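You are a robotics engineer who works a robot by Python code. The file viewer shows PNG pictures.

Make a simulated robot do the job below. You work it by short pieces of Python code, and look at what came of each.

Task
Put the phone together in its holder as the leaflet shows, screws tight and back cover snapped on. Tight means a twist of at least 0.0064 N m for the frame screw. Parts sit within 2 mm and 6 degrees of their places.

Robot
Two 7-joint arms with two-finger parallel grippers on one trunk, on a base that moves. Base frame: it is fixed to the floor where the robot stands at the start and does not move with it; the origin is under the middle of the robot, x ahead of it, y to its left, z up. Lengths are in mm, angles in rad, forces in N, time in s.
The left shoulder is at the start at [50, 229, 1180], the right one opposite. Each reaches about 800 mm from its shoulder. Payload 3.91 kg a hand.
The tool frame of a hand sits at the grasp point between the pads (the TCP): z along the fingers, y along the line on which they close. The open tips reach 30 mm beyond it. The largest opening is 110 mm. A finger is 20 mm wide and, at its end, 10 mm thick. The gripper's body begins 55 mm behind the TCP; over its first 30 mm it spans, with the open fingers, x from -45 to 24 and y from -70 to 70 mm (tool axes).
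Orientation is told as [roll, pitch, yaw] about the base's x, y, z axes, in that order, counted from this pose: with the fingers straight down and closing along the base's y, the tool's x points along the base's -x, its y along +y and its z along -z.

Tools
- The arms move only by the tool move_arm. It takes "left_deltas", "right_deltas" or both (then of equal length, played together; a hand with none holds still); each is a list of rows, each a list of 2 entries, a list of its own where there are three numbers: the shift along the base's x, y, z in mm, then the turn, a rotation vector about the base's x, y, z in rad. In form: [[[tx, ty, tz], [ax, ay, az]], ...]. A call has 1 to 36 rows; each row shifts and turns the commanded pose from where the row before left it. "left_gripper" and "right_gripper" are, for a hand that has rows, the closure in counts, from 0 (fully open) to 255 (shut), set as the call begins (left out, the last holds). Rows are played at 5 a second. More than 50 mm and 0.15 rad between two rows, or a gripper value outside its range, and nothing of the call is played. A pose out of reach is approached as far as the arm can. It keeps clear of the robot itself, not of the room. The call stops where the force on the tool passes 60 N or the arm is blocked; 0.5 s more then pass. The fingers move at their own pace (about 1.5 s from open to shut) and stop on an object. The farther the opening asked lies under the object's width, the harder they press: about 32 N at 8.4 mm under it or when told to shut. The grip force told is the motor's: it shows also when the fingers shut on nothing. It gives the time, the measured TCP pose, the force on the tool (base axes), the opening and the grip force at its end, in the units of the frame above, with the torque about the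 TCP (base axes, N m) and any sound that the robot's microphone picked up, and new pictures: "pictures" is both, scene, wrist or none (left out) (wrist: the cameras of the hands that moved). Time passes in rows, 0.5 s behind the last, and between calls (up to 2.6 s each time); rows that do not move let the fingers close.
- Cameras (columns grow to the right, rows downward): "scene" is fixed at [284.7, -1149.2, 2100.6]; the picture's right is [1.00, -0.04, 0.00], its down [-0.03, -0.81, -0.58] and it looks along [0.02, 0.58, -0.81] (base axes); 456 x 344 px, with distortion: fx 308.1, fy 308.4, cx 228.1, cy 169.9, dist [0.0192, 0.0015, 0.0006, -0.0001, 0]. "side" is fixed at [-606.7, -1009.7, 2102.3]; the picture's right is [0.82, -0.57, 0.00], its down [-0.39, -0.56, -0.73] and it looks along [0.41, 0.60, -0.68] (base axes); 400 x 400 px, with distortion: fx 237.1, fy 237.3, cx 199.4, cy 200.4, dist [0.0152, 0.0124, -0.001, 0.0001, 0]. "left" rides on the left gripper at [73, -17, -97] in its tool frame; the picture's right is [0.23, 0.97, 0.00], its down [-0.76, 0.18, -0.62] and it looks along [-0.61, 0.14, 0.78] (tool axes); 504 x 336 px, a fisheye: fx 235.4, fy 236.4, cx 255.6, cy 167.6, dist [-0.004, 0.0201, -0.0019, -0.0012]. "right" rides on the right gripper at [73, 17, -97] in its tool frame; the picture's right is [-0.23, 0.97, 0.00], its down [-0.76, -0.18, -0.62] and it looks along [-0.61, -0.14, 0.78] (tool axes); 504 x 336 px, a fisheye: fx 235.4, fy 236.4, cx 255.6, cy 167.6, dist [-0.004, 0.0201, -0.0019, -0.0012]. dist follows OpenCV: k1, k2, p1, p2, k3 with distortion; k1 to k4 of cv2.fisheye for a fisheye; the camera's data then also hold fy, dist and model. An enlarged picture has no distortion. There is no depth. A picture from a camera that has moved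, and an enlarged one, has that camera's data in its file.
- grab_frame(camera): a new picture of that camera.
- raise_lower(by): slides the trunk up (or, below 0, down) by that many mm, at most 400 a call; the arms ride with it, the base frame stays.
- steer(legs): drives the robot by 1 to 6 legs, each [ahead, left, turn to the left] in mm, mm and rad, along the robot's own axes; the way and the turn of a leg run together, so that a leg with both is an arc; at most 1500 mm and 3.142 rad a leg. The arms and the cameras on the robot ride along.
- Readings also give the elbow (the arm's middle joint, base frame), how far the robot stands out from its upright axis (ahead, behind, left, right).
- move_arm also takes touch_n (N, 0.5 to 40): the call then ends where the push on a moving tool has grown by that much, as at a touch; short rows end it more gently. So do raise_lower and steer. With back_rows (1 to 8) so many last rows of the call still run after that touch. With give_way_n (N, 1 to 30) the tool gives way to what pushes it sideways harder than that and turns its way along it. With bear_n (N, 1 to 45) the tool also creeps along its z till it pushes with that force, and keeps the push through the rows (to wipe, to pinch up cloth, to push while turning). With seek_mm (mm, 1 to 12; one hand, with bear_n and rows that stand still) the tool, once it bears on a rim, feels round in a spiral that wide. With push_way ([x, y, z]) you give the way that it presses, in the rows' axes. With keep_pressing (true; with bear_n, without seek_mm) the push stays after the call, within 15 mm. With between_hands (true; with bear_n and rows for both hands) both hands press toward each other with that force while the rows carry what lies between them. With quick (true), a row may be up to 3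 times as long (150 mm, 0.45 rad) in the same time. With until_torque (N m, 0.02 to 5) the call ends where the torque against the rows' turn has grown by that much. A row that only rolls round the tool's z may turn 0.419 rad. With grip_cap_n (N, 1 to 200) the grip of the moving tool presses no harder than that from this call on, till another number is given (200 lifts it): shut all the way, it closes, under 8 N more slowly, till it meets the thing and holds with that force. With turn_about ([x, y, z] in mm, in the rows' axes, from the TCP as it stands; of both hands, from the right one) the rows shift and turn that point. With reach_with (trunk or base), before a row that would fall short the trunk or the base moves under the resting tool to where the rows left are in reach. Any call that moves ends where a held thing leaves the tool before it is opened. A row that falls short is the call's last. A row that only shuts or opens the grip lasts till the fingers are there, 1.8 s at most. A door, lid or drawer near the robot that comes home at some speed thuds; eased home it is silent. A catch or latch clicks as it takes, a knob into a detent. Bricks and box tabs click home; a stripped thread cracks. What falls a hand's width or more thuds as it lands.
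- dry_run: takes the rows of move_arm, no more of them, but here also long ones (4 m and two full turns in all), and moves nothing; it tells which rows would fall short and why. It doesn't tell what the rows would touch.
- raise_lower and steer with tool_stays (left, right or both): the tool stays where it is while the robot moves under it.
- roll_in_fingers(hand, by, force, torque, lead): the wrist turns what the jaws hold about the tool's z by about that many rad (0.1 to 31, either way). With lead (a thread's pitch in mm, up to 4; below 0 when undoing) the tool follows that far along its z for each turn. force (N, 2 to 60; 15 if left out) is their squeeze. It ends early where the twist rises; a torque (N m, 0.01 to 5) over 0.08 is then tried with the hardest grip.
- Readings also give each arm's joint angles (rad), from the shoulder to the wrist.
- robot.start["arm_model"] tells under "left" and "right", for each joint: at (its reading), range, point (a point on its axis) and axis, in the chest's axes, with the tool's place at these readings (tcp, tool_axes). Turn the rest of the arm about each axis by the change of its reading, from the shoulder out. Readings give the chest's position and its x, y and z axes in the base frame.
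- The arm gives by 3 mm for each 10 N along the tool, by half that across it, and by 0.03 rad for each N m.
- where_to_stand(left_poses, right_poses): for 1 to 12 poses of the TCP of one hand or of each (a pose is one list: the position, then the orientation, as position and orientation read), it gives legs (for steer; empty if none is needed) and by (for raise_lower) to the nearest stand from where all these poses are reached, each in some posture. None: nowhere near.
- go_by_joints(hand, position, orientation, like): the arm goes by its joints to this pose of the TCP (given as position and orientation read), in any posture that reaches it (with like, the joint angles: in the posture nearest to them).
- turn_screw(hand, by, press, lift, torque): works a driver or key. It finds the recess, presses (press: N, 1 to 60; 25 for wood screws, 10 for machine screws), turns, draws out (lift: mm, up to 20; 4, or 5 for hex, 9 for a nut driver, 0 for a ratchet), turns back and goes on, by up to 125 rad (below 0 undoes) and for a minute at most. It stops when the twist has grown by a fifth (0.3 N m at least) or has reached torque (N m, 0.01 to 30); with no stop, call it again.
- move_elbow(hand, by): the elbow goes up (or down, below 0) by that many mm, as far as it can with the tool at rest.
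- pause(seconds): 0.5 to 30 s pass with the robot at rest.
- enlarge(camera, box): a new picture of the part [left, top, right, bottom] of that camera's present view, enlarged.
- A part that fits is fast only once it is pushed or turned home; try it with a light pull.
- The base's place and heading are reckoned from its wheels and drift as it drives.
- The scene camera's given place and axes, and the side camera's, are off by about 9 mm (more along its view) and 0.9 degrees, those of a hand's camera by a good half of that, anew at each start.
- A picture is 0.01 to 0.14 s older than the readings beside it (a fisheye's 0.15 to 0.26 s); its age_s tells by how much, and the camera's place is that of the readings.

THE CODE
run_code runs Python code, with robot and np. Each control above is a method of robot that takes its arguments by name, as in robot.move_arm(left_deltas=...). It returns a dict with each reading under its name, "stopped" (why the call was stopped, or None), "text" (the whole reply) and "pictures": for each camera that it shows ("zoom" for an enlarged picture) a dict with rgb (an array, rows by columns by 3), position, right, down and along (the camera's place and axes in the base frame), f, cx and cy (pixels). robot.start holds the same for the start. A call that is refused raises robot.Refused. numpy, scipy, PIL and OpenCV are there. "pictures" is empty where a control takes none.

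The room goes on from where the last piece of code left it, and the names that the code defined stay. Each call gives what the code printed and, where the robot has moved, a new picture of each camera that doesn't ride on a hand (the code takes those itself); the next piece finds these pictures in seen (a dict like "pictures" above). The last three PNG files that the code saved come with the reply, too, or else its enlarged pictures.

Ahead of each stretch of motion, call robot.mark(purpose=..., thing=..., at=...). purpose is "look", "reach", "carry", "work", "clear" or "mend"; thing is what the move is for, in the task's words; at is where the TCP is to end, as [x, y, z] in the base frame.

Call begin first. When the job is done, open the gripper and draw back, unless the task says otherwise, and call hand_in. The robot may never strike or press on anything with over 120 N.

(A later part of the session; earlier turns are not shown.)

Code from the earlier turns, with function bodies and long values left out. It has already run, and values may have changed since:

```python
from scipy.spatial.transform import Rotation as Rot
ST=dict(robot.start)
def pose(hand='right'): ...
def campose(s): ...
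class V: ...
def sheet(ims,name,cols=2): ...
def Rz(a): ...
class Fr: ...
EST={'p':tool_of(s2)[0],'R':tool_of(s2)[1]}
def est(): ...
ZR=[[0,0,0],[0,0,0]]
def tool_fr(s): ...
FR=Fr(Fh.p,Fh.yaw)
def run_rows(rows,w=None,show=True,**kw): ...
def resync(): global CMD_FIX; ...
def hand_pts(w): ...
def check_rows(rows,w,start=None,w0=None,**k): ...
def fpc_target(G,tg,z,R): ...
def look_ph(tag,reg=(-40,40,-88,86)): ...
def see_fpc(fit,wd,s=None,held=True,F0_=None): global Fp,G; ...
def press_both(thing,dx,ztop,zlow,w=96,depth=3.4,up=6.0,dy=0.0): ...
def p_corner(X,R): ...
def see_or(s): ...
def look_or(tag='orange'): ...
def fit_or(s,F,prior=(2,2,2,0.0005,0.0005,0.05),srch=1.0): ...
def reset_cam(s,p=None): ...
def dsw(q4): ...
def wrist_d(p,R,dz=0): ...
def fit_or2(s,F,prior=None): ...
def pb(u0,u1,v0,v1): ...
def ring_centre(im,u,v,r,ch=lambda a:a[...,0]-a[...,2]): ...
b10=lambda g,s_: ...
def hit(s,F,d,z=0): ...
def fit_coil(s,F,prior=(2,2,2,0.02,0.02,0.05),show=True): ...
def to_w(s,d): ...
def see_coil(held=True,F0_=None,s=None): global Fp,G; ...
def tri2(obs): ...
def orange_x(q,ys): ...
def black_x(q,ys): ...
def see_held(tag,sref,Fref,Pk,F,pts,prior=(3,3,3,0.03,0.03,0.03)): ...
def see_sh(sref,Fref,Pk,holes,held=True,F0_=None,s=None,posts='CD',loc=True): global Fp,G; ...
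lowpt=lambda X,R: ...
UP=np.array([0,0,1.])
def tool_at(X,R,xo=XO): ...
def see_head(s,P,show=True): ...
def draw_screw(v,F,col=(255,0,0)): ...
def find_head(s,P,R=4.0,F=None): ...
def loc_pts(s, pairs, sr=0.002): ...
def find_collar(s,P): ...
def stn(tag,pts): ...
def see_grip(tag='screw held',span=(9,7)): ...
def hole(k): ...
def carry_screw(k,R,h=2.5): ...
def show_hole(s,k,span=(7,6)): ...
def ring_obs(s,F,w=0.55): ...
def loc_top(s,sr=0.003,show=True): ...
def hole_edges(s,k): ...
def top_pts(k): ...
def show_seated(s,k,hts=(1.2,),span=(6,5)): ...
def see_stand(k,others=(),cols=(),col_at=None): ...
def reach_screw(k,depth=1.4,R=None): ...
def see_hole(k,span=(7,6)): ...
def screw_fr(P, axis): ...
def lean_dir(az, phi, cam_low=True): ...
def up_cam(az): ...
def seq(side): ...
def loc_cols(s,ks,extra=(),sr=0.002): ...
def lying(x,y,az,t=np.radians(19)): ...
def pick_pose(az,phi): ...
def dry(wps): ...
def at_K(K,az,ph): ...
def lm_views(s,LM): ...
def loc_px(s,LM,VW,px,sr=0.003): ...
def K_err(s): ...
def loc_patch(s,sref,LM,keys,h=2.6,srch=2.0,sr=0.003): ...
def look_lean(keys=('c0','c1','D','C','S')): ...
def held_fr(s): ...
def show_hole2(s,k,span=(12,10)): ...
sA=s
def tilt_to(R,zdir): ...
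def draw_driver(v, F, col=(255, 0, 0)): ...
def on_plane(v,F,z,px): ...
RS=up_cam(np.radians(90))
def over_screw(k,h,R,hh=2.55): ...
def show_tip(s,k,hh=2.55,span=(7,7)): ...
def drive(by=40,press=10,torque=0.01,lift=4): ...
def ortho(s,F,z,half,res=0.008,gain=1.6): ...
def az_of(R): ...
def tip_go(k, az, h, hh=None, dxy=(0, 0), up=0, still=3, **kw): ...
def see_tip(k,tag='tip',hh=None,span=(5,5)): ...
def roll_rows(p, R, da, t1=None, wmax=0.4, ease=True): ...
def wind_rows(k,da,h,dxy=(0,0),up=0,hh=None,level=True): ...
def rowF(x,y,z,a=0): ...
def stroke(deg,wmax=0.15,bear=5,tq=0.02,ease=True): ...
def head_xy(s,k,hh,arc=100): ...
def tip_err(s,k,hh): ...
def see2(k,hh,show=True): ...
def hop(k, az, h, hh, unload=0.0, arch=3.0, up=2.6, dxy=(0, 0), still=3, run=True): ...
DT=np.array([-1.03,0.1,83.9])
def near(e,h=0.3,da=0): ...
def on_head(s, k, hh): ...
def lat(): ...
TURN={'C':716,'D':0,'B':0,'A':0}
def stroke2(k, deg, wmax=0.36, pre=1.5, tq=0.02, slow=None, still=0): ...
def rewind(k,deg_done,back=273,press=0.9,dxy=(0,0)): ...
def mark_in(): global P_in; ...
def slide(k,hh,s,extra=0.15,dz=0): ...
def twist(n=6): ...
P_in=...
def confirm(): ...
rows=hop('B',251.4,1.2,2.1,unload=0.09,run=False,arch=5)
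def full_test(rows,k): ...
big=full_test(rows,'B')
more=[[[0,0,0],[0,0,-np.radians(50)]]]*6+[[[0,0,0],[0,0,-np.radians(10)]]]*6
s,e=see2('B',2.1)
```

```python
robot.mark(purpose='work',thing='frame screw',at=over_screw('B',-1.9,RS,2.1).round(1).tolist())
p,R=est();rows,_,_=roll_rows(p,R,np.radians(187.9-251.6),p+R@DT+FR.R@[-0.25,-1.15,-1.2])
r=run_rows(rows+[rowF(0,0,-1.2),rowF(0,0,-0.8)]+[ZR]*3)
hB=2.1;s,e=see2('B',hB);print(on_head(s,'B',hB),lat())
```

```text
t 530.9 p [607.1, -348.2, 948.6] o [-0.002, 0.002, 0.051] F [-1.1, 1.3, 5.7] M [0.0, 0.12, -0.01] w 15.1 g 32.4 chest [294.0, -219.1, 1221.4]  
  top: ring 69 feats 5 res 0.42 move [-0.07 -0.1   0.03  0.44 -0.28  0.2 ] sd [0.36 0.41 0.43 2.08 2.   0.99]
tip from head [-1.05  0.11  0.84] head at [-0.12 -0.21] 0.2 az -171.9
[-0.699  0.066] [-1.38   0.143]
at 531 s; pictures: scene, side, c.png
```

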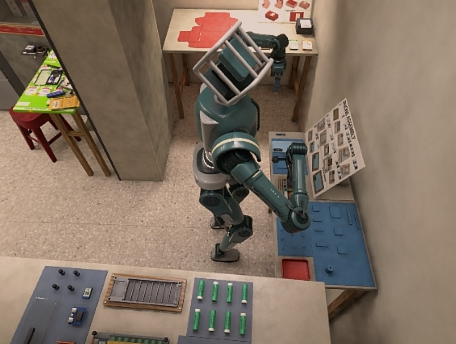

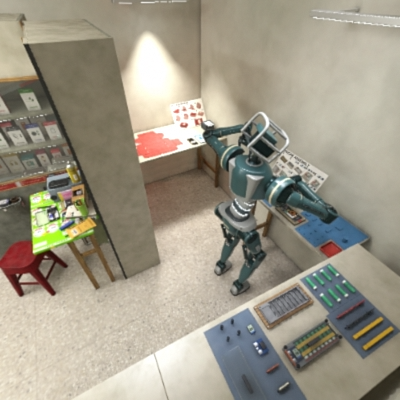

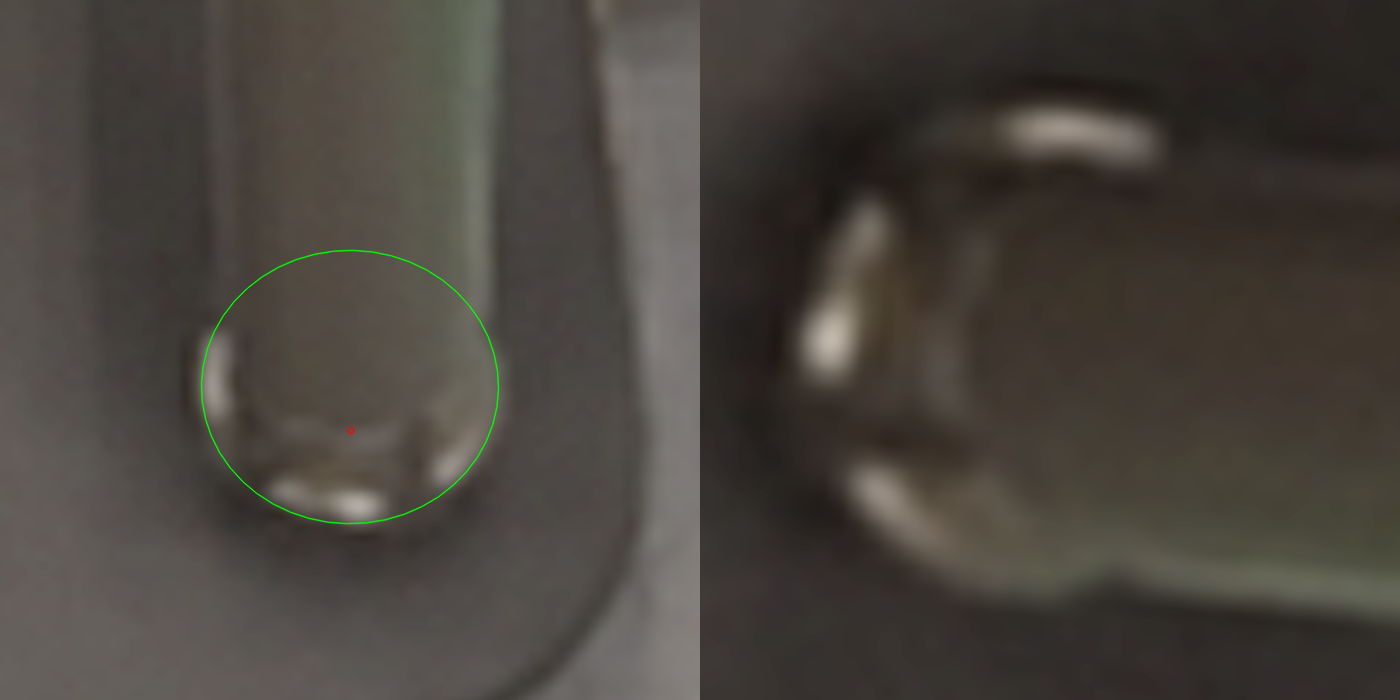

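```python
s,e=slide('B',hB,s,extra=0.15,dz=0.0)
```

```text
offset [-0.53  0.05] slide [ 0.95 -0.08]
t 532.3 p [607.4, -348.3, 948.6] o [-0.002, 0.001, 0.051] F [-2.0, -0.5, 6.0] M [-0.05, 0.07, -0.01] w 15.1 g 31.8 chest [294.0, -219.1, 1221.4]  
  top: ring 69 feats 5 res 0.36 move [-0.17 -0.09  0.03  0.46 -0.66  0.28] sd [0.35 0.4  0.42 1.99 1.91 0.95]
tip from head [-0.74  0.    1.12] head at [-0.09 -0.12] 0.22 az -171.9
[-0.266 -0.05 ] [-1.013 -0.665]
at 532 s; pictures: scene, side, c.png
```

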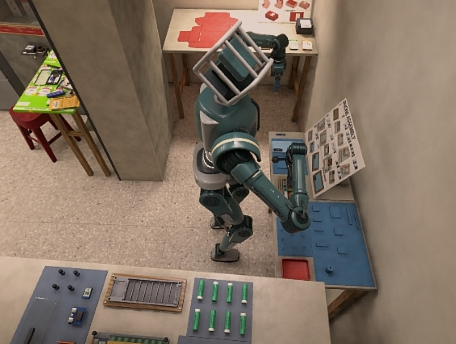

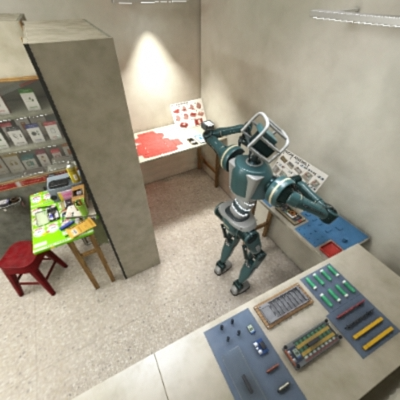

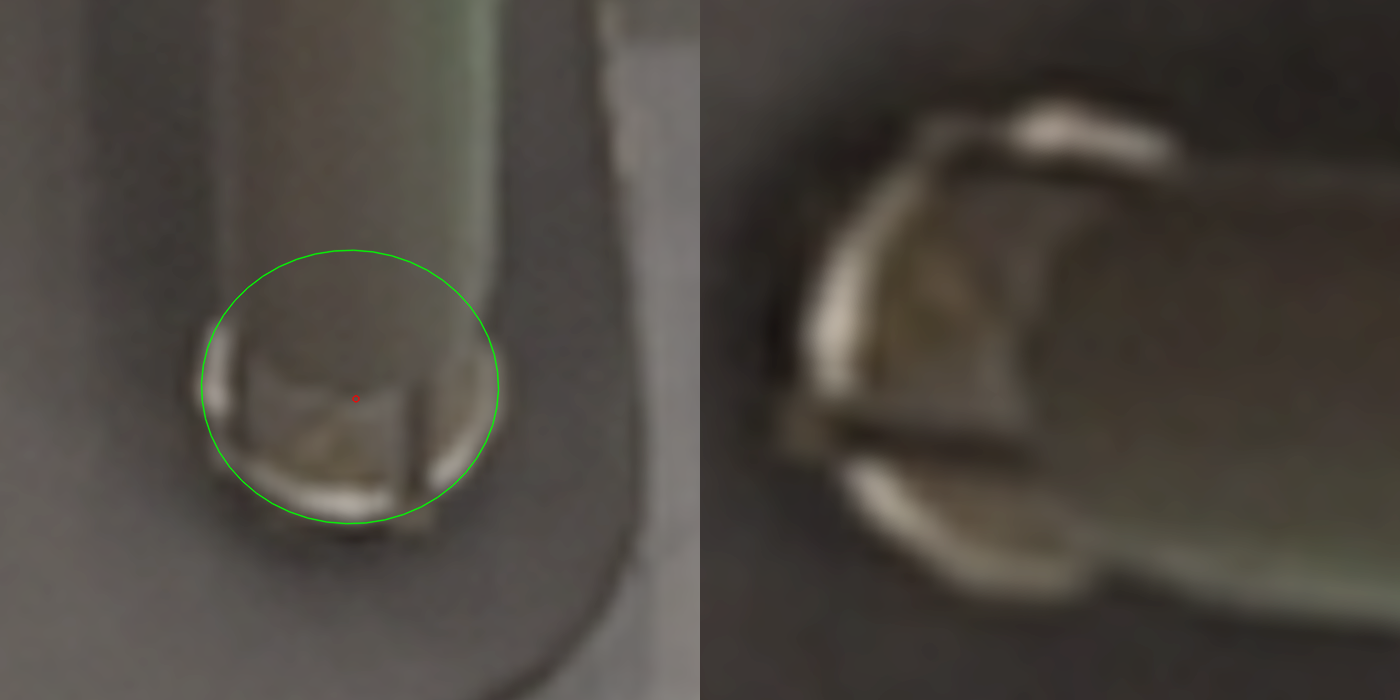

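```python
mark_in();P_in=(P_in[0]+[0,0,-1.0],P_in[1],P_in[2])   # it stands on the top, not on the slots' floor
r=stroke2('B',272,pre=2.3,still=1)
E0=est();s,e=see2('B',1.85);print(on_head(s,'B',1.85),lat());EST['p'],EST['R']=E0
```

```text
t 535.9 p [609.2, -350.6, 947.2] o [-0.001, 0.0, 1.583] F [-0.7, 0.5, 3.1] M [-0.03, 0.01, -0.01] w 15.1 g 31.5 chest [294.1, -219.2, 1221.4]  
turned 272.2 of 272.0, total 272.2, az -84.4 q7 2.95 side [-0.2 -0.2]
  top: ring 96 feats 0 res 0.39 move [ 1.23  0.26  0.28 -0.61 -0.55 -0.02] sd [0.51 0.51 0.2  2.7  2.73 3.  ]
tip from head [1.68 1.38 0.02] head at [ 0.9  -0.81] 0.07 az -84.4
[1.683 1.389] [-0.218 -0.205]
at 536 s; pictures: scene, side, c.png
```

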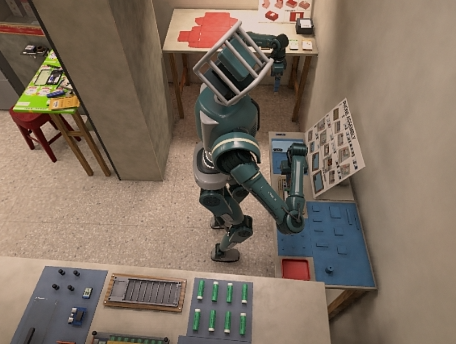

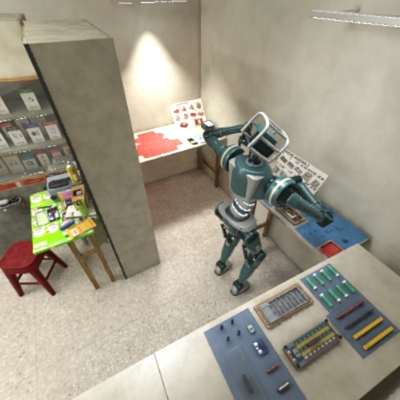

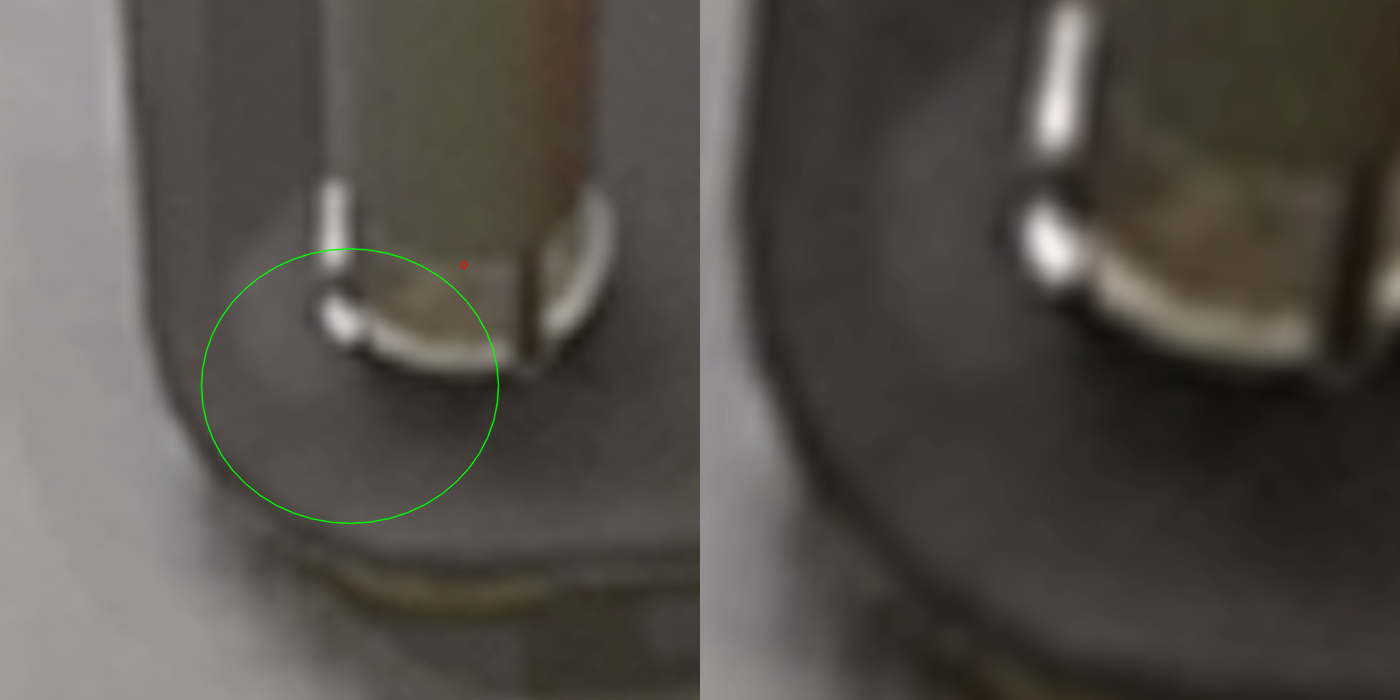

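```python
def again(k,deg,hh,back=273):
    r=rewind(k,deg,back=back,press=1.0);E=est();s,e=see2(k,hh);print('on head',on_head(s,k,hh).round(2),'side',lat().round(1),'Fz',ST['right_force'][2]);return s,e
hB=1.8;s,e=again('B',272,hB)
```

```text
t 540.0 p [607.3, -348.7, 949.2] o [-0.007, -0.002, 0.071] F [-0.9, -1.9, 8.0] M [-0.14, 0.05, 0.02] w 15.1 g 31.7 chest [293.9, -219.2, 1220.8]  
  top: ring 74 feats 5 res 0.27 move [-0.02  0.02  0.02  0.01 -0.07 -0.03] sd [0.31 0.4  0.4  1.99 1.72 0.98]
tip from head [ 0.13 -0.29  0.74] head at [-0.12 -0.18] 0.26 az -170.7
on head [ 0.44 -0.33] side [-0.5 -1.8] Fz 8.0
at 540 s; pictures: scene, side, c.png
```

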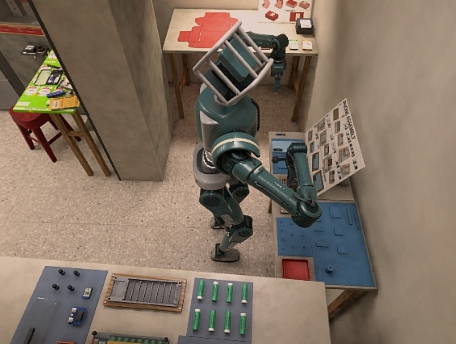

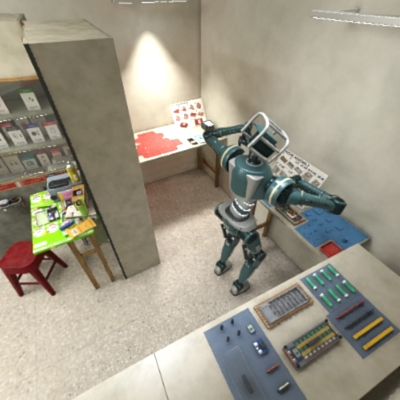

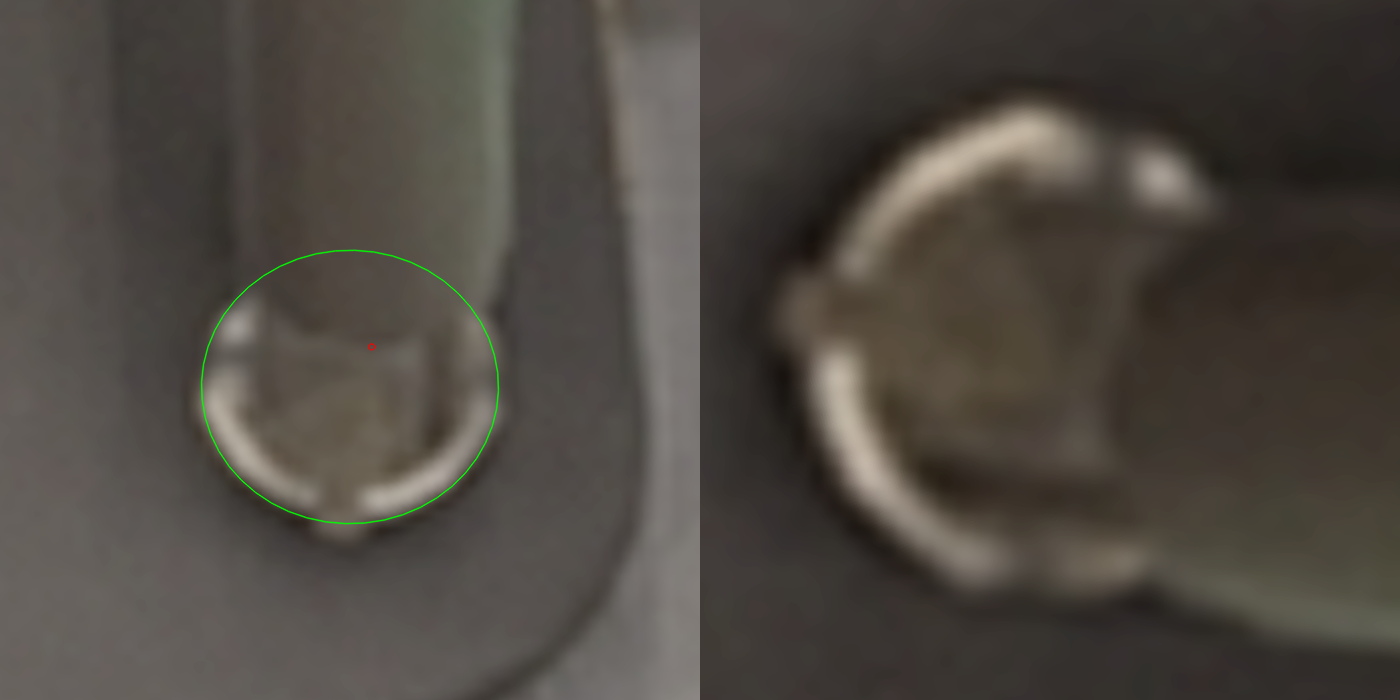

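```python
TURN['B']=272-52
def reland(da,dxy,Fz,press=1.0,clear=1.8):
    up=0.3*Fz+clear;p,R=est();rows=[rowF(0,0,up*0.6),rowF(0,0,up*0.4)];p=p+[0,0,up]
    r2,p,R=roll_rows(p,R,np.radians(da),p+R@DT+FR.R@[dxy[0],dxy[1],0]);return run_rows(rows+r2+[rowF(0,0,-clear*0.8),rowF(0,0,-clear*0.2-press)]+[ZR]*3)
r=reland(241.4-189.3,(-0.5,-0.3),8.0)
hB=1.85;s,e=see2('B',hB);print(on_head(s,'B',hB),lat())
```

```text
t 542.1 p [607.1, -349.8, 947.9] o [-0.001, -0.002, 0.972] F [0.3, -0.4, 3.3] M [0.0, 0.03, 0.02] w 15.1 g 31.5 chest [294.2, -219.1, 1220.8]  
  top: ring 96 feats 5 res 0.36 move [-0.07 -0.03 -0.03  0.13 -0.37  0.1 ] sd [0.35 0.44 0.18 2.04 1.9  0.84]
tip from head [-0.63 -0.61  0.68] head at [-0.12 -0.18] 0.2 az -119.0
[-0.426 -0.395] [-0.218 -0.099]
at 542 s; pictures: scene, side, c.png
```

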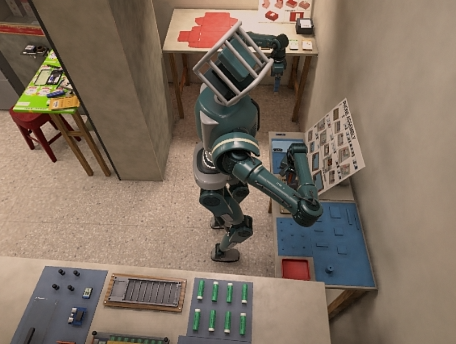

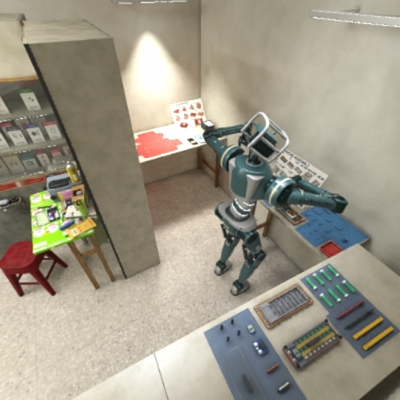

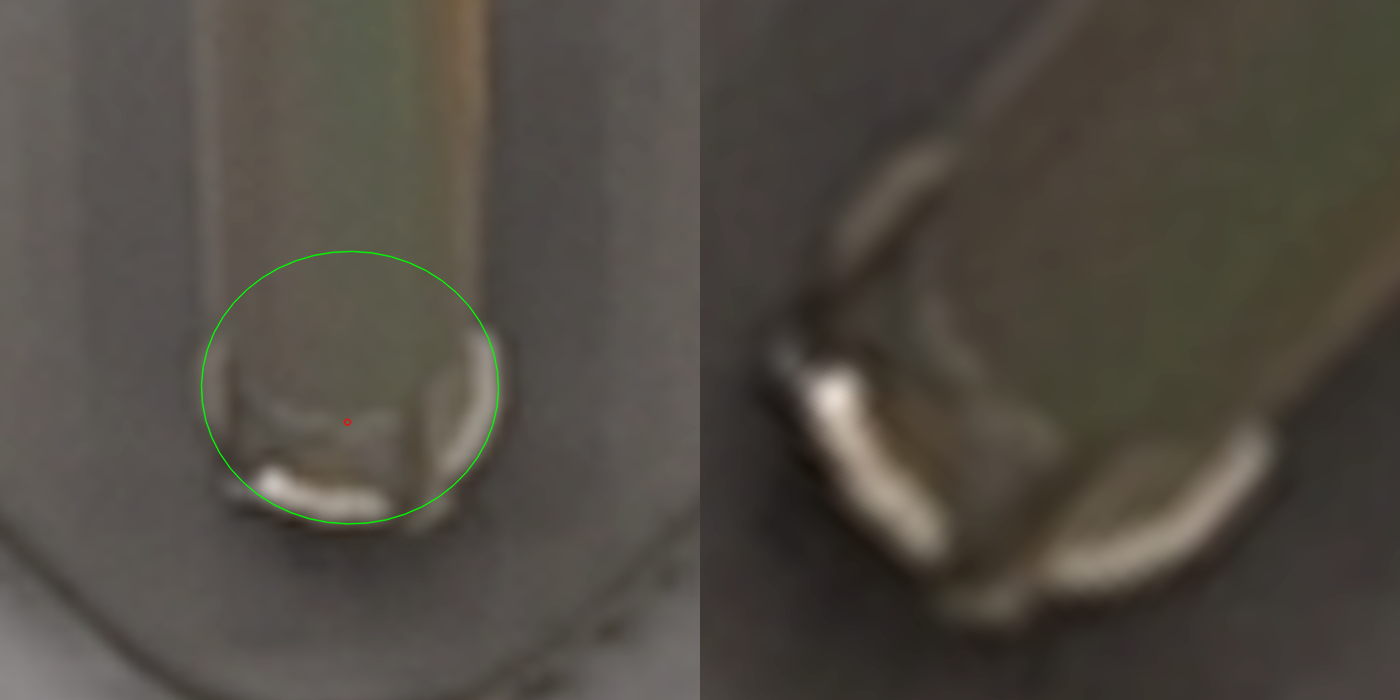

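```python
def go_stroke(k,hh,s,deg,engaged,wmax=0.36,slow=None,pre=2.2):
    global P_in
    p,R=est();f=lat();Fz=max(ST['right_force'][2],0);a0=az_of(pose()[1]);dz=-(pre-0.3*Fz)
    Fh=Fr(hole(k),FR.yaw);u=Fh.inv(campose(s)[0])[:2];u/=np.linalg.norm(u);o=np.zeros(2) if engaged else on_head(s,k,hh)-0.17*u;n=np.linalg.norm(o)
    sh=0.33*f-o   # to the command that stands free over the middle
    P_in=(p+R@DT+FR.R@np.r_[sh,0]-[0,0,0 if engaged else 1.0],az_of(R),Fz)
    if n>0.15:
        ex=-o/n*(0.1+0.13*min(max(Fz,2),4));d=sh+ex;rows=[rowF(d[0]/3,d[1]/3,0)]*3;back=FR.R@np.r_[-ex,dz]
    else: rows=[rowF(sh[0],sh[1],dz)];back=np.zeros(3)
    p=p+np.sum([r_[0] for r_ in rows],0)
    d1=deg if slow is None else slow[0];r1,p,R=roll_rows(p,R,-np.radians(d1),p+R@DT-[0,0,0.35*d1/360],wmax=wmax)
    for i in(0,1): r1[i][0]=(np.array(r1[i][0])+back/2).tolist()
    rows+=r1
    if slow is not None: rows+=roll_rows(p,R,-np.radians(deg-d1),wmax=slow[1],ease=False)[0]
    t=robot.dry_run(right_deltas=rows[:36])['text'];assert 'every row' in t,t
    r=run_rows(rows+[ZR],until_torque=0.02);a1=az_of(pose()[1]);d=(a0-a1+10)%360-10;TURN[k]+=d
    print('turned %.1f of %.1f, total %.1f, az %.1f'%(d,deg,TURN[k],a1),'q7',ST['right_joint angles'][6],'side',lat().round(1));return r
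def peek():
    # the bit in the head, seen in the hand's own frame
    E=est();T_=Fr(E[0],R=E[1]);s=stn('bit',T_([[DT[0]+a,b,DT[2]+c_] for a in(-5,5) for b in(-5,5) for c_ in(-3,2)]));T_=tool_fr(s)
    v=V(s,T_(*DT),(4,4),600,gain=1.5,up=UP);v.dot(T_(*DT));sheet([v],'c.png');return s
r=go_stroke('B',hB,s,241+82,False)
s=peek()
```

```text
t 546.8 p [607.9, -350.8, 947.4] o [-0.001, 0.007, 1.613] F [0.0, -0.8, 3.0] M [-0.11, -0.02, -0.01] w 15.1 g 31.6 chest [294.6, -219.9, 1221.2]  
turned 323.3 of 323.0, total 543.3, az -82.7 q7 2.929 side [ 0.3 -1.2]
at 547 s; pictures: scene, side, c.png
```

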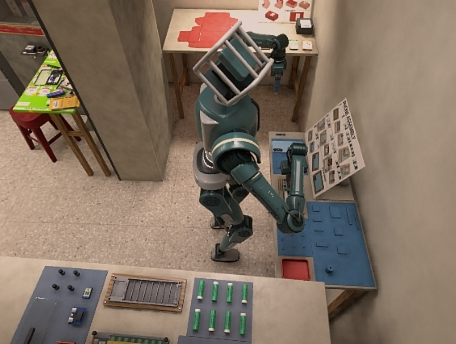

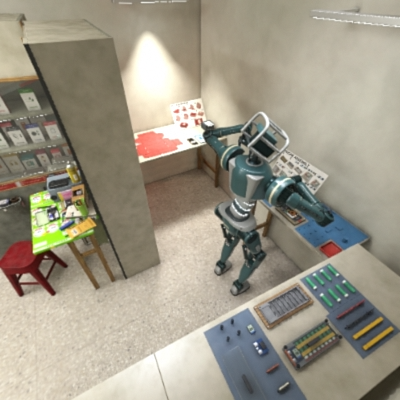

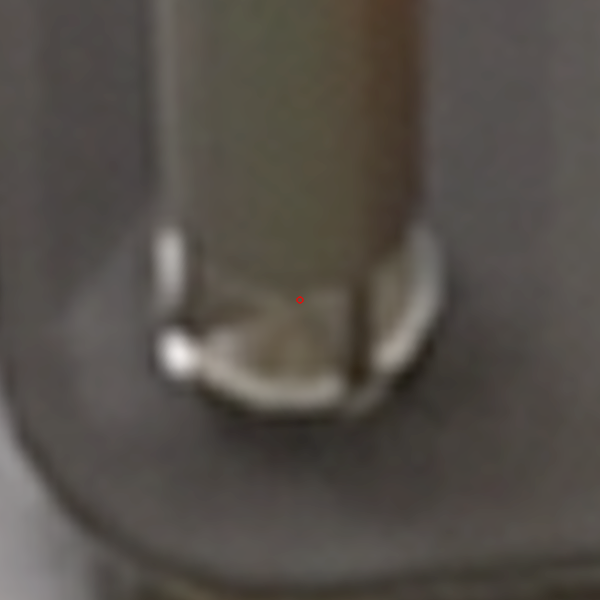

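```python
def rewind(k,deg_done,back=273,press=0.9,dxy=(0,0),clear=2.8):
    p,R=est();up=0.3*max(ST['right_force'][2],0)+3.0;f=lat()
    rows=[[(FR.R@np.r_[0.25*f,0]+[0,0,up*0.55]).tolist(),[0,0,0]],[[0,0,up*0.45],[0,0,0]]];p=p+np.sum([r_[0] for r_ in rows],0)
    top=P_in[0]+[0,0,0.3*max(P_in[2],0)+1.0-0.35*deg_done/360]+FR.R@[dxy[0],dxy[1],0]
    r2,p,R=roll_rows(p,R,np.radians(back),top+[0,0,clear]);rows+=r2+[[[0,0,-clear*0.8],[0,0,0]],[[0,0,-clear*0.2-press],[0,0,0]]]
    t=robot.dry_run(right_deltas=rows)['text'];assert 'every row' in t,t
    return run_rows(rows+[ZR]*3)
hB=1.55;s,e=again('B',323,hB)
```

```text
t 550.9 p [606.7, -348.5, 947.6] o [-0.003, 0.001, 0.103] F [0.2, -1.6, 2.4] M [-0.09, 0.08, -0.01] w 15.1 g 32.0 chest [293.8, -219.3, 1221.8]  
  top: ring 82 feats 5 res 0.38 move [-0.03 -0.04  0.01  0.15 -0.09  0.08] sd [0.3  0.39 0.37 1.89 1.69 0.95]
tip from head [-0.48  0.2   0.75] head at [-0.09 -0.18] 0.22 az -168.9
on head [-0.16  0.18] side [-0.6 -1.2] Fz 2.4
at 551 s; pictures: scene, side, c.png
```

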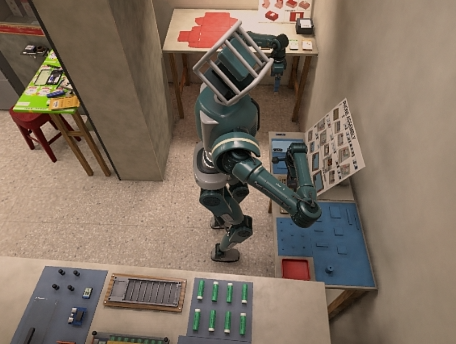

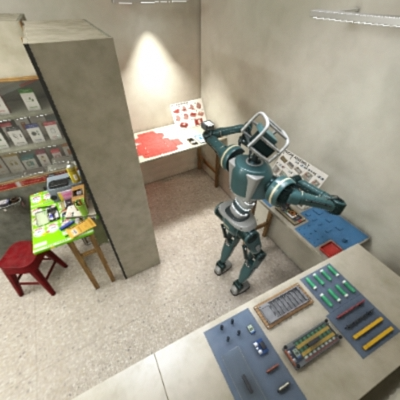

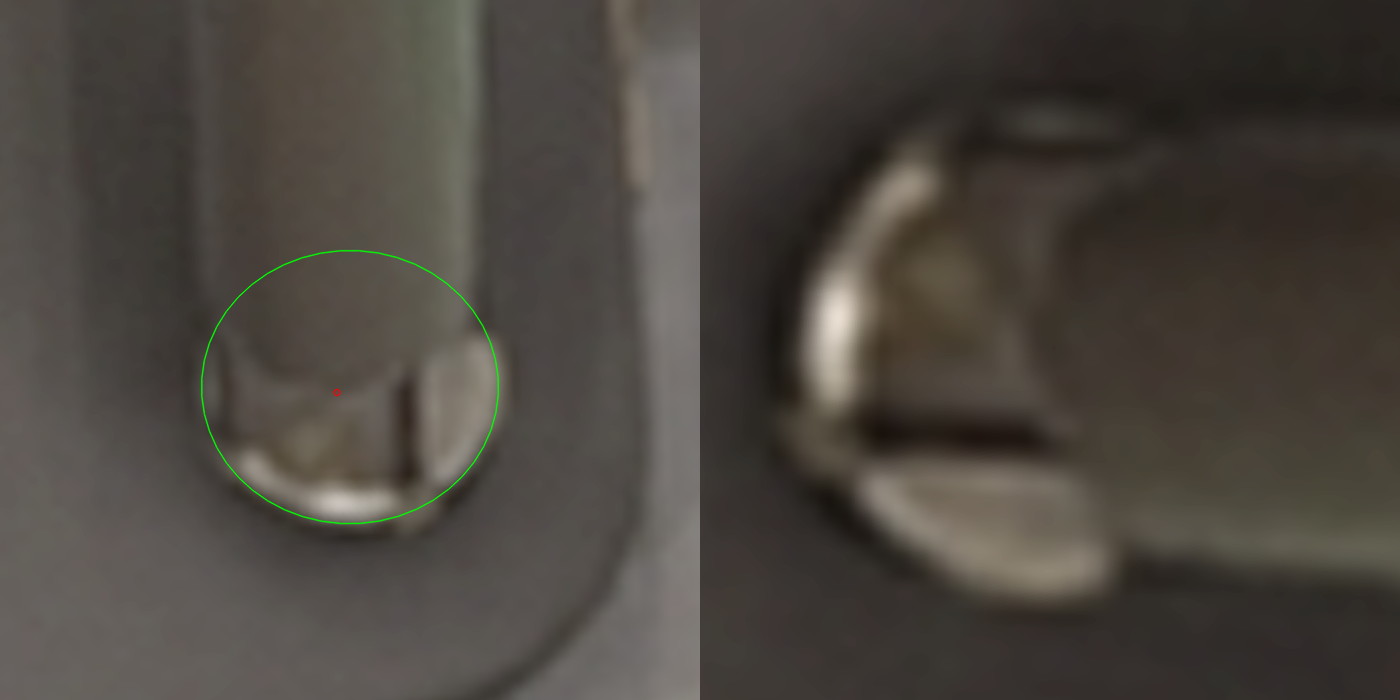

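```python
TURN['B']-=3
r=go_stroke('B',hB,s,275,False)
s=peek()
```

```text
t 555.1 p [607.6, -350.8, 947.1] o [-0.01, 0.002, 1.582] F [2.5, 0.2, 0.7] M [0.03, -0.19, 0.01] w 15.1 g 32.3 chest [294.2, -219.2, 1221.7]  
turned 275.3 of 275.0, total 815.5, az -84.5 q7 2.969 side [2.3 0.5]
at 555 s; pictures: scene, side, c.png
```

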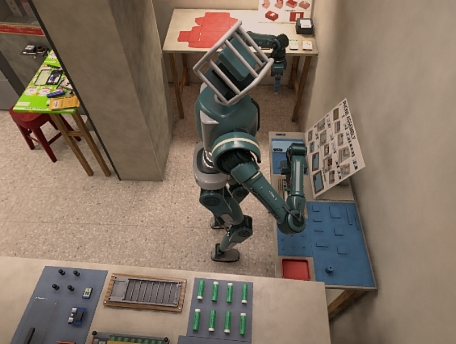

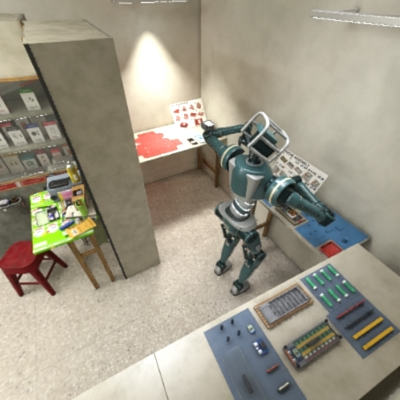

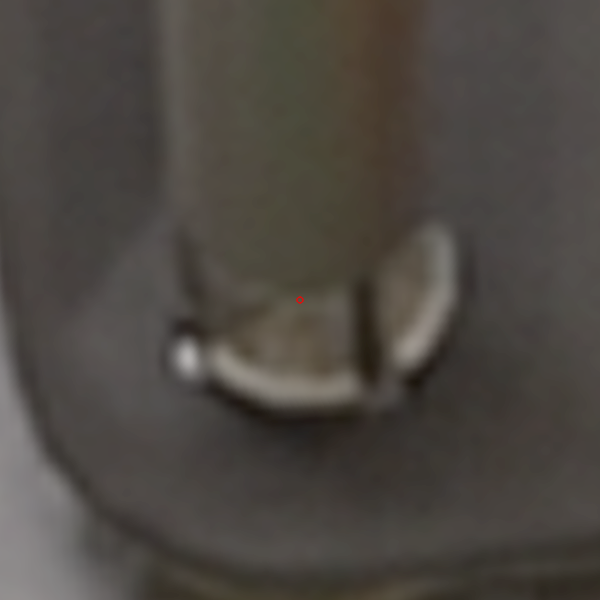

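```python
hB=1.3;s,e=again('B',275,hB)
```

```text
t 559.1 p [606.2, -348.8, 947.6] o [0.0, 0.0, 0.067] F [-1.3, 0.8, 0.0] M [-0.01, 0.05, 0.02] w 15.1 g 31.8 chest [293.9, -219.2, 1222.0]  
  top: ring 75 feats 5 res 0.38 move [ 0.05 -0.13  0.11  0.61  0.42  0.22] sd [0.31 0.4  0.39 1.99 1.75 0.98]
tip from head [-0.66 -0.01  0.94] head at [-0.03 -0.15] 0.24 az -170.9
on head [-0.27 -0.05] side [-0.7  0. ] Fz 0.0
at 559 s; pictures: scene, side, c.png
```

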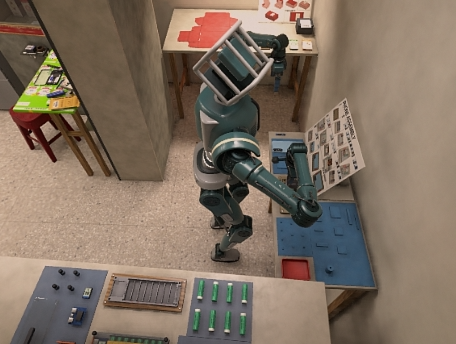

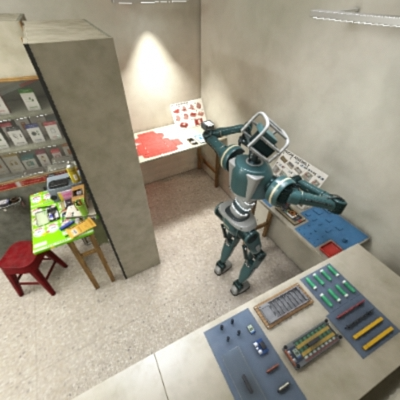

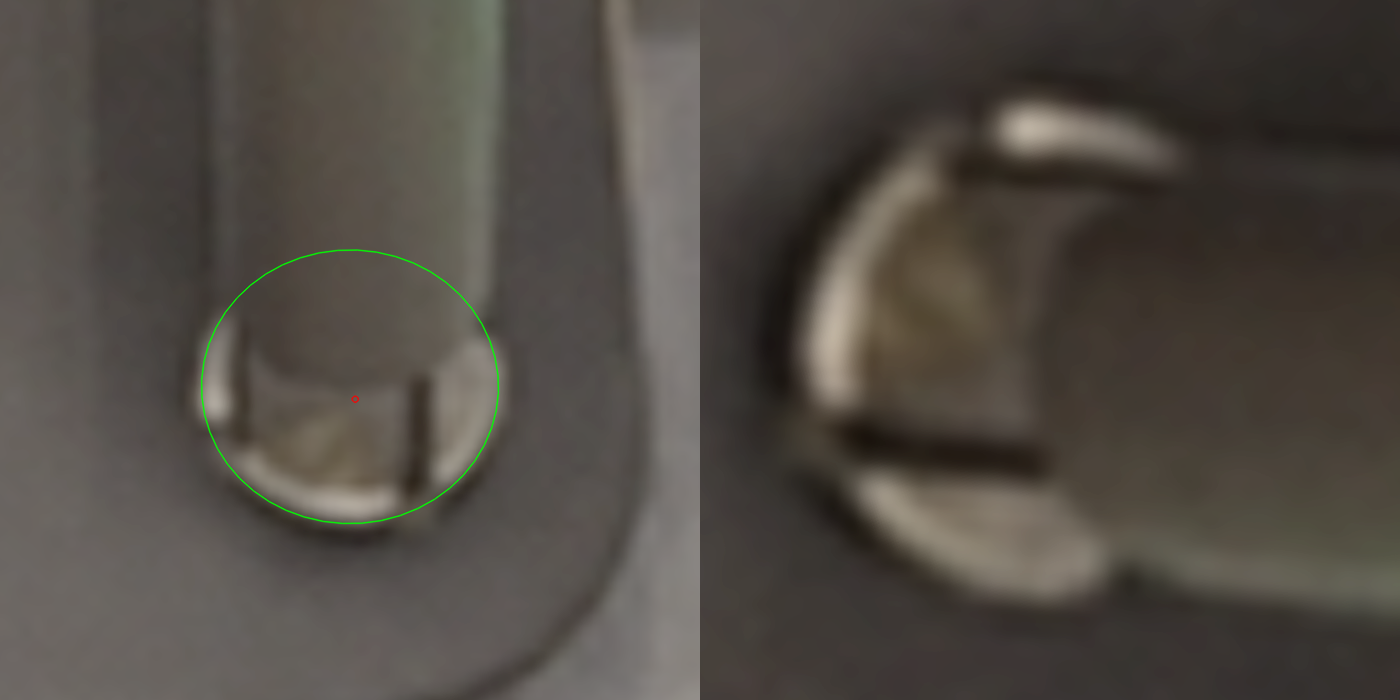

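```python
TURN['B']-=3
r=go_stroke('B',hB,s,276,False,wmax=0.3,slow=(75,0.135),pre=2.4)
if r['stopped']: r=confirm()
s=peek()
```

```text
t 566.4 p [609.3, -350.4, 946.3] o [0.001, 0.01, 1.585] F [0.1, -0.6, 0.6] M [-0.05, -0.02, 0.02] w 15.1 g 32.1 chest [294.1, -218.9, 1221.0] stopped in row 34 (right hand): the torque grew by the amount asked; the commanded pose is now the measured one ['stopped in row 34 (right hand): the torque grew by the amount asked; the commanded pose is now the measured one']
turned 273.0 of 276.0, total 1085.6, az -84.3 q7 2.958 side [ 0.3 -0.6]
t 567.4 p [609.3, -350.4, 946.3] o [-0.002, 0.007, 1.546] F [0.2, 0.1, 0.7] M [0.04, -0.02, 0.03] w 15.1 g 32.3 chest [294.1, -219.0, 1221.1] stopped in row 3 (right hand): the torque grew by the amount asked; the commanded pose is now the measured one ['stopped in row 3 (right hand): the torque grew by the amount asked; the commanded pose is now the measured one']
turned 2.2
at 567 s; pictures: scene, side, c.png
```

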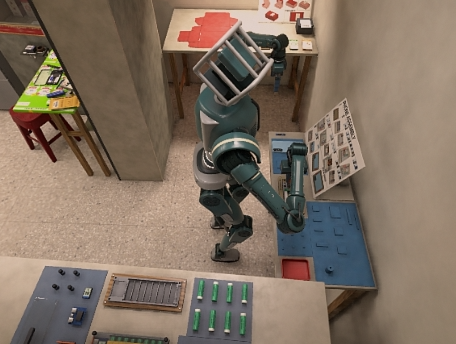

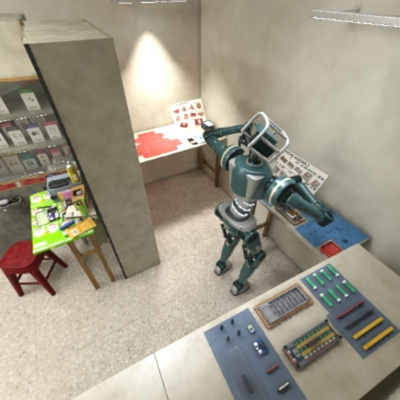

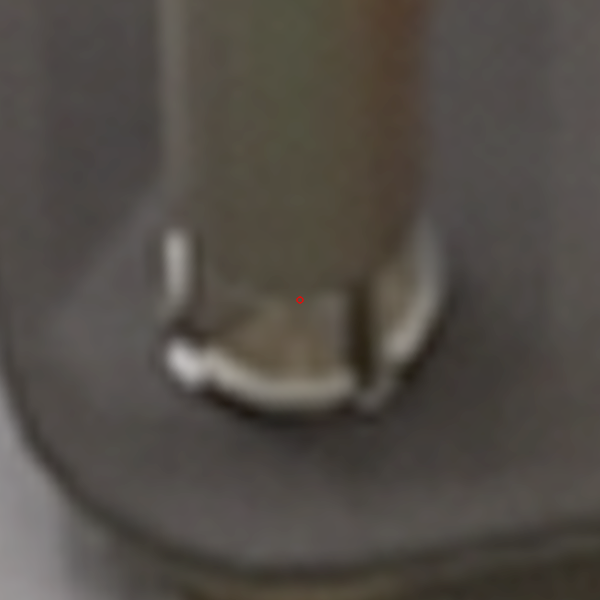

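```python
Fa=Fr(hole('A'),FR.yaw);sheet([ortho(sA,Fa,2.1,2.8,gain=1.1)],'c.png');print(head_xy(sA,'A',2.1))
EST['R']=pose()[1];EST['p']=hole('B')+[0,0,0.2]-EST['R']@DT;resync()
```

```text
(array([0.18, 0.03]), np.float64(0.28594865347037557))
at 567 s; pictures: c.png
```

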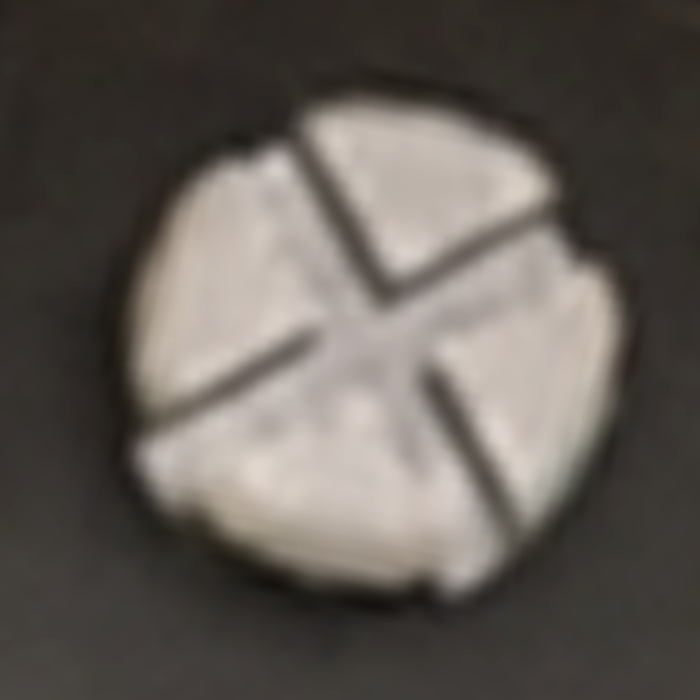

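```python
rows=hop('A',190.7,1.8,2.1,unload=0.09,run=False,arch=5);big=full_test(rows,'A');print(len(rows),len(big))
print(robot.dry_run(right_deltas=big+[[[0,0,0],[0,0,-np.radians(52)]]]*5+[[[0,0,0],[0,0,-np.radians(5)]]]*8)['text'])
print(robot.dry_run(right_deltas=big+[[[0,0,0],[0,0,np.radians(10)]]]*10)['text'])
p,R=est()
for d,v in rows:
    p=p+d;R=Rot.from_rotvec(v).as_matrix()@R;print(FR.inv(p+R@DT).round(1),end='')
```

```text
18 5
right hand would fall short: row 17, 18 (row 17: joint 6, 7 at its end (1 is at the shoulder); short by 3.0 mm and 0.122 rad; another posture of the arm reaches the last pose; with reach_with the robot looks for a place from which the rows are in reach)
right hand would fall short: row 13, 14, 15 (row 13: joint 7 at its end (1 is at the shoulder); short by 0.0 mm and 0.105 rad; another posture of the arm reaches the last pose; with reach_with the robot looks for a place from which the rows are in reach)
[-13.2  33.    4.8][-13.2  33.    7.4][-13.2  33.    7.6][-13.2  33.    7.9][-13.2  33.    8.1][-13.2  33.    8.3][-13.2  33.    8.5][-13.2  33.    8.8][-13.2  33.    9. ][-13.2  33.    9.2][-13.2  33.    9.4][-13.2  33.    9.7][-13.2  33.    9.9][-8.6 37.5 12.7][ 2.3 48.4 14.2][15.3 61.4 13.7][26.2 72.3 11.6][30.8 76.9  8.5]
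at 567 s; pictures: scene, side
```

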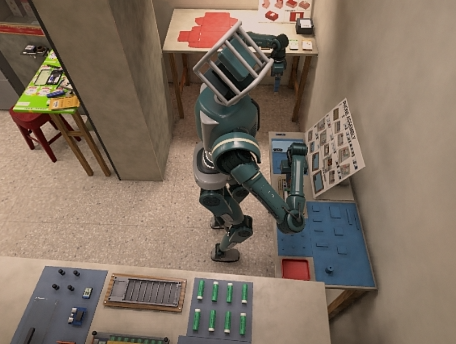

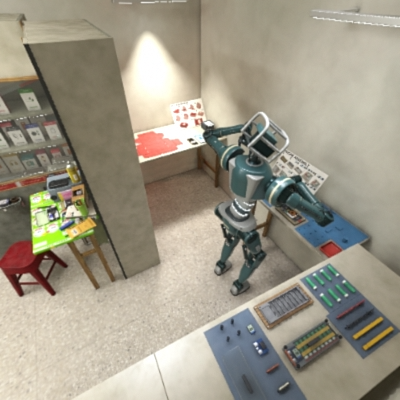

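```python
robot.mark(purpose='carry',thing='screwdriver',at=over_screw('A',-0.9,RS,2.1).round(1).tolist())
r=hop('A',190.7,1.8,2.1,unload=0.09,arch=5,up=3.0)
hA=2.1;s,e=see2('A',hA);print(on_head(s,'A',hA),ST['right_joint angles'])
```

```text
t 571.6 p [655.9, -310.0, 951.0] o [0.002, -0.003, 0.102] F [-0.9, -0.8, -0.1] M [0.01, 0.02, 0.0] w 15.1 g 31.5 chest [295.7, -218.3, 1224.0]  
  top: ring 96 feats 5 res 0.41 move [ 0.12  0.05 -0.   -0.28  0.62 -0.07] sd [0.37 0.36 0.29 1.97 1.89 0.69]
tip from head [1.44 0.18 2.2 ] head at [ 0.3  -0.27] 0.24 az -169.4
[2.36  0.124] [1.325, 0.609, -1.588, 2.059, -1.826, 1.525, -1.775]
at 572 s; pictures: scene, side, c.png
```

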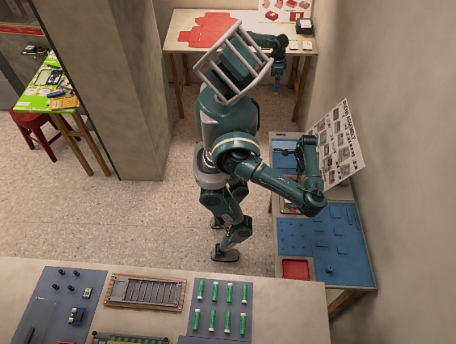

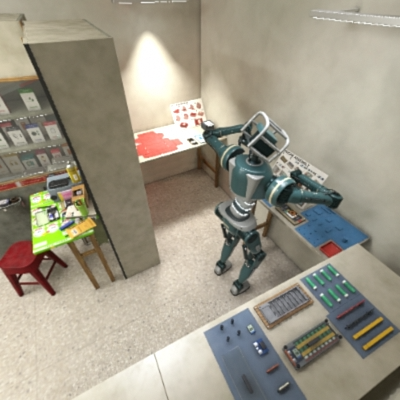

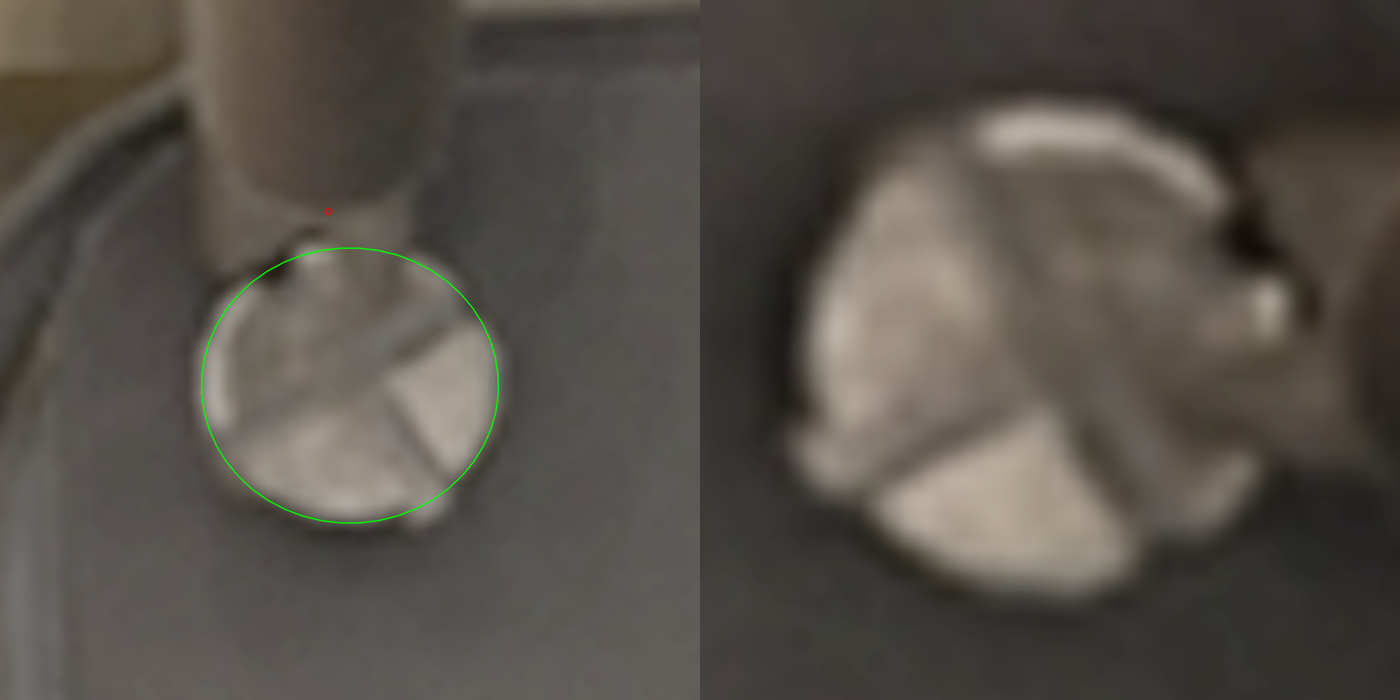

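```python
robot.mark(purpose='work',thing='frame screw',at=over_screw('A',-1.9,RS,2.1).round(1).tolist())
r=run_rows([rowF(-1.8,-0.25,-0.7),rowF(0,0,-1.3),rowF(0,0,-0.9)]+[ZR]*3)
s,e=see2('A',hA);print(on_head(s,'A',hA),lat())
```

```text
t 572.9 p [653.3, -310.7, 948.9] o [0.002, -0.003, 0.1] F [-0.1, -0.2, 2.6] M [0.01, -0.01, 0.01] w 15.1 g 31.8 chest [295.5, -218.2, 1224.0]  
  top: ring 96 feats 5 res 0.41 move [ 0.06  0.05 -0.04 -0.31  0.22 -0.09] sd [0.37 0.35 0.29 1.94 1.89 0.69]
tip from head [-0.6  -0.56  0.78] head at [ 0.21 -0.27] 0.21 az -169.5
[-0.268 -0.577] [0.07  0.061]
at 573 s; pictures: scene, side, c.png
```

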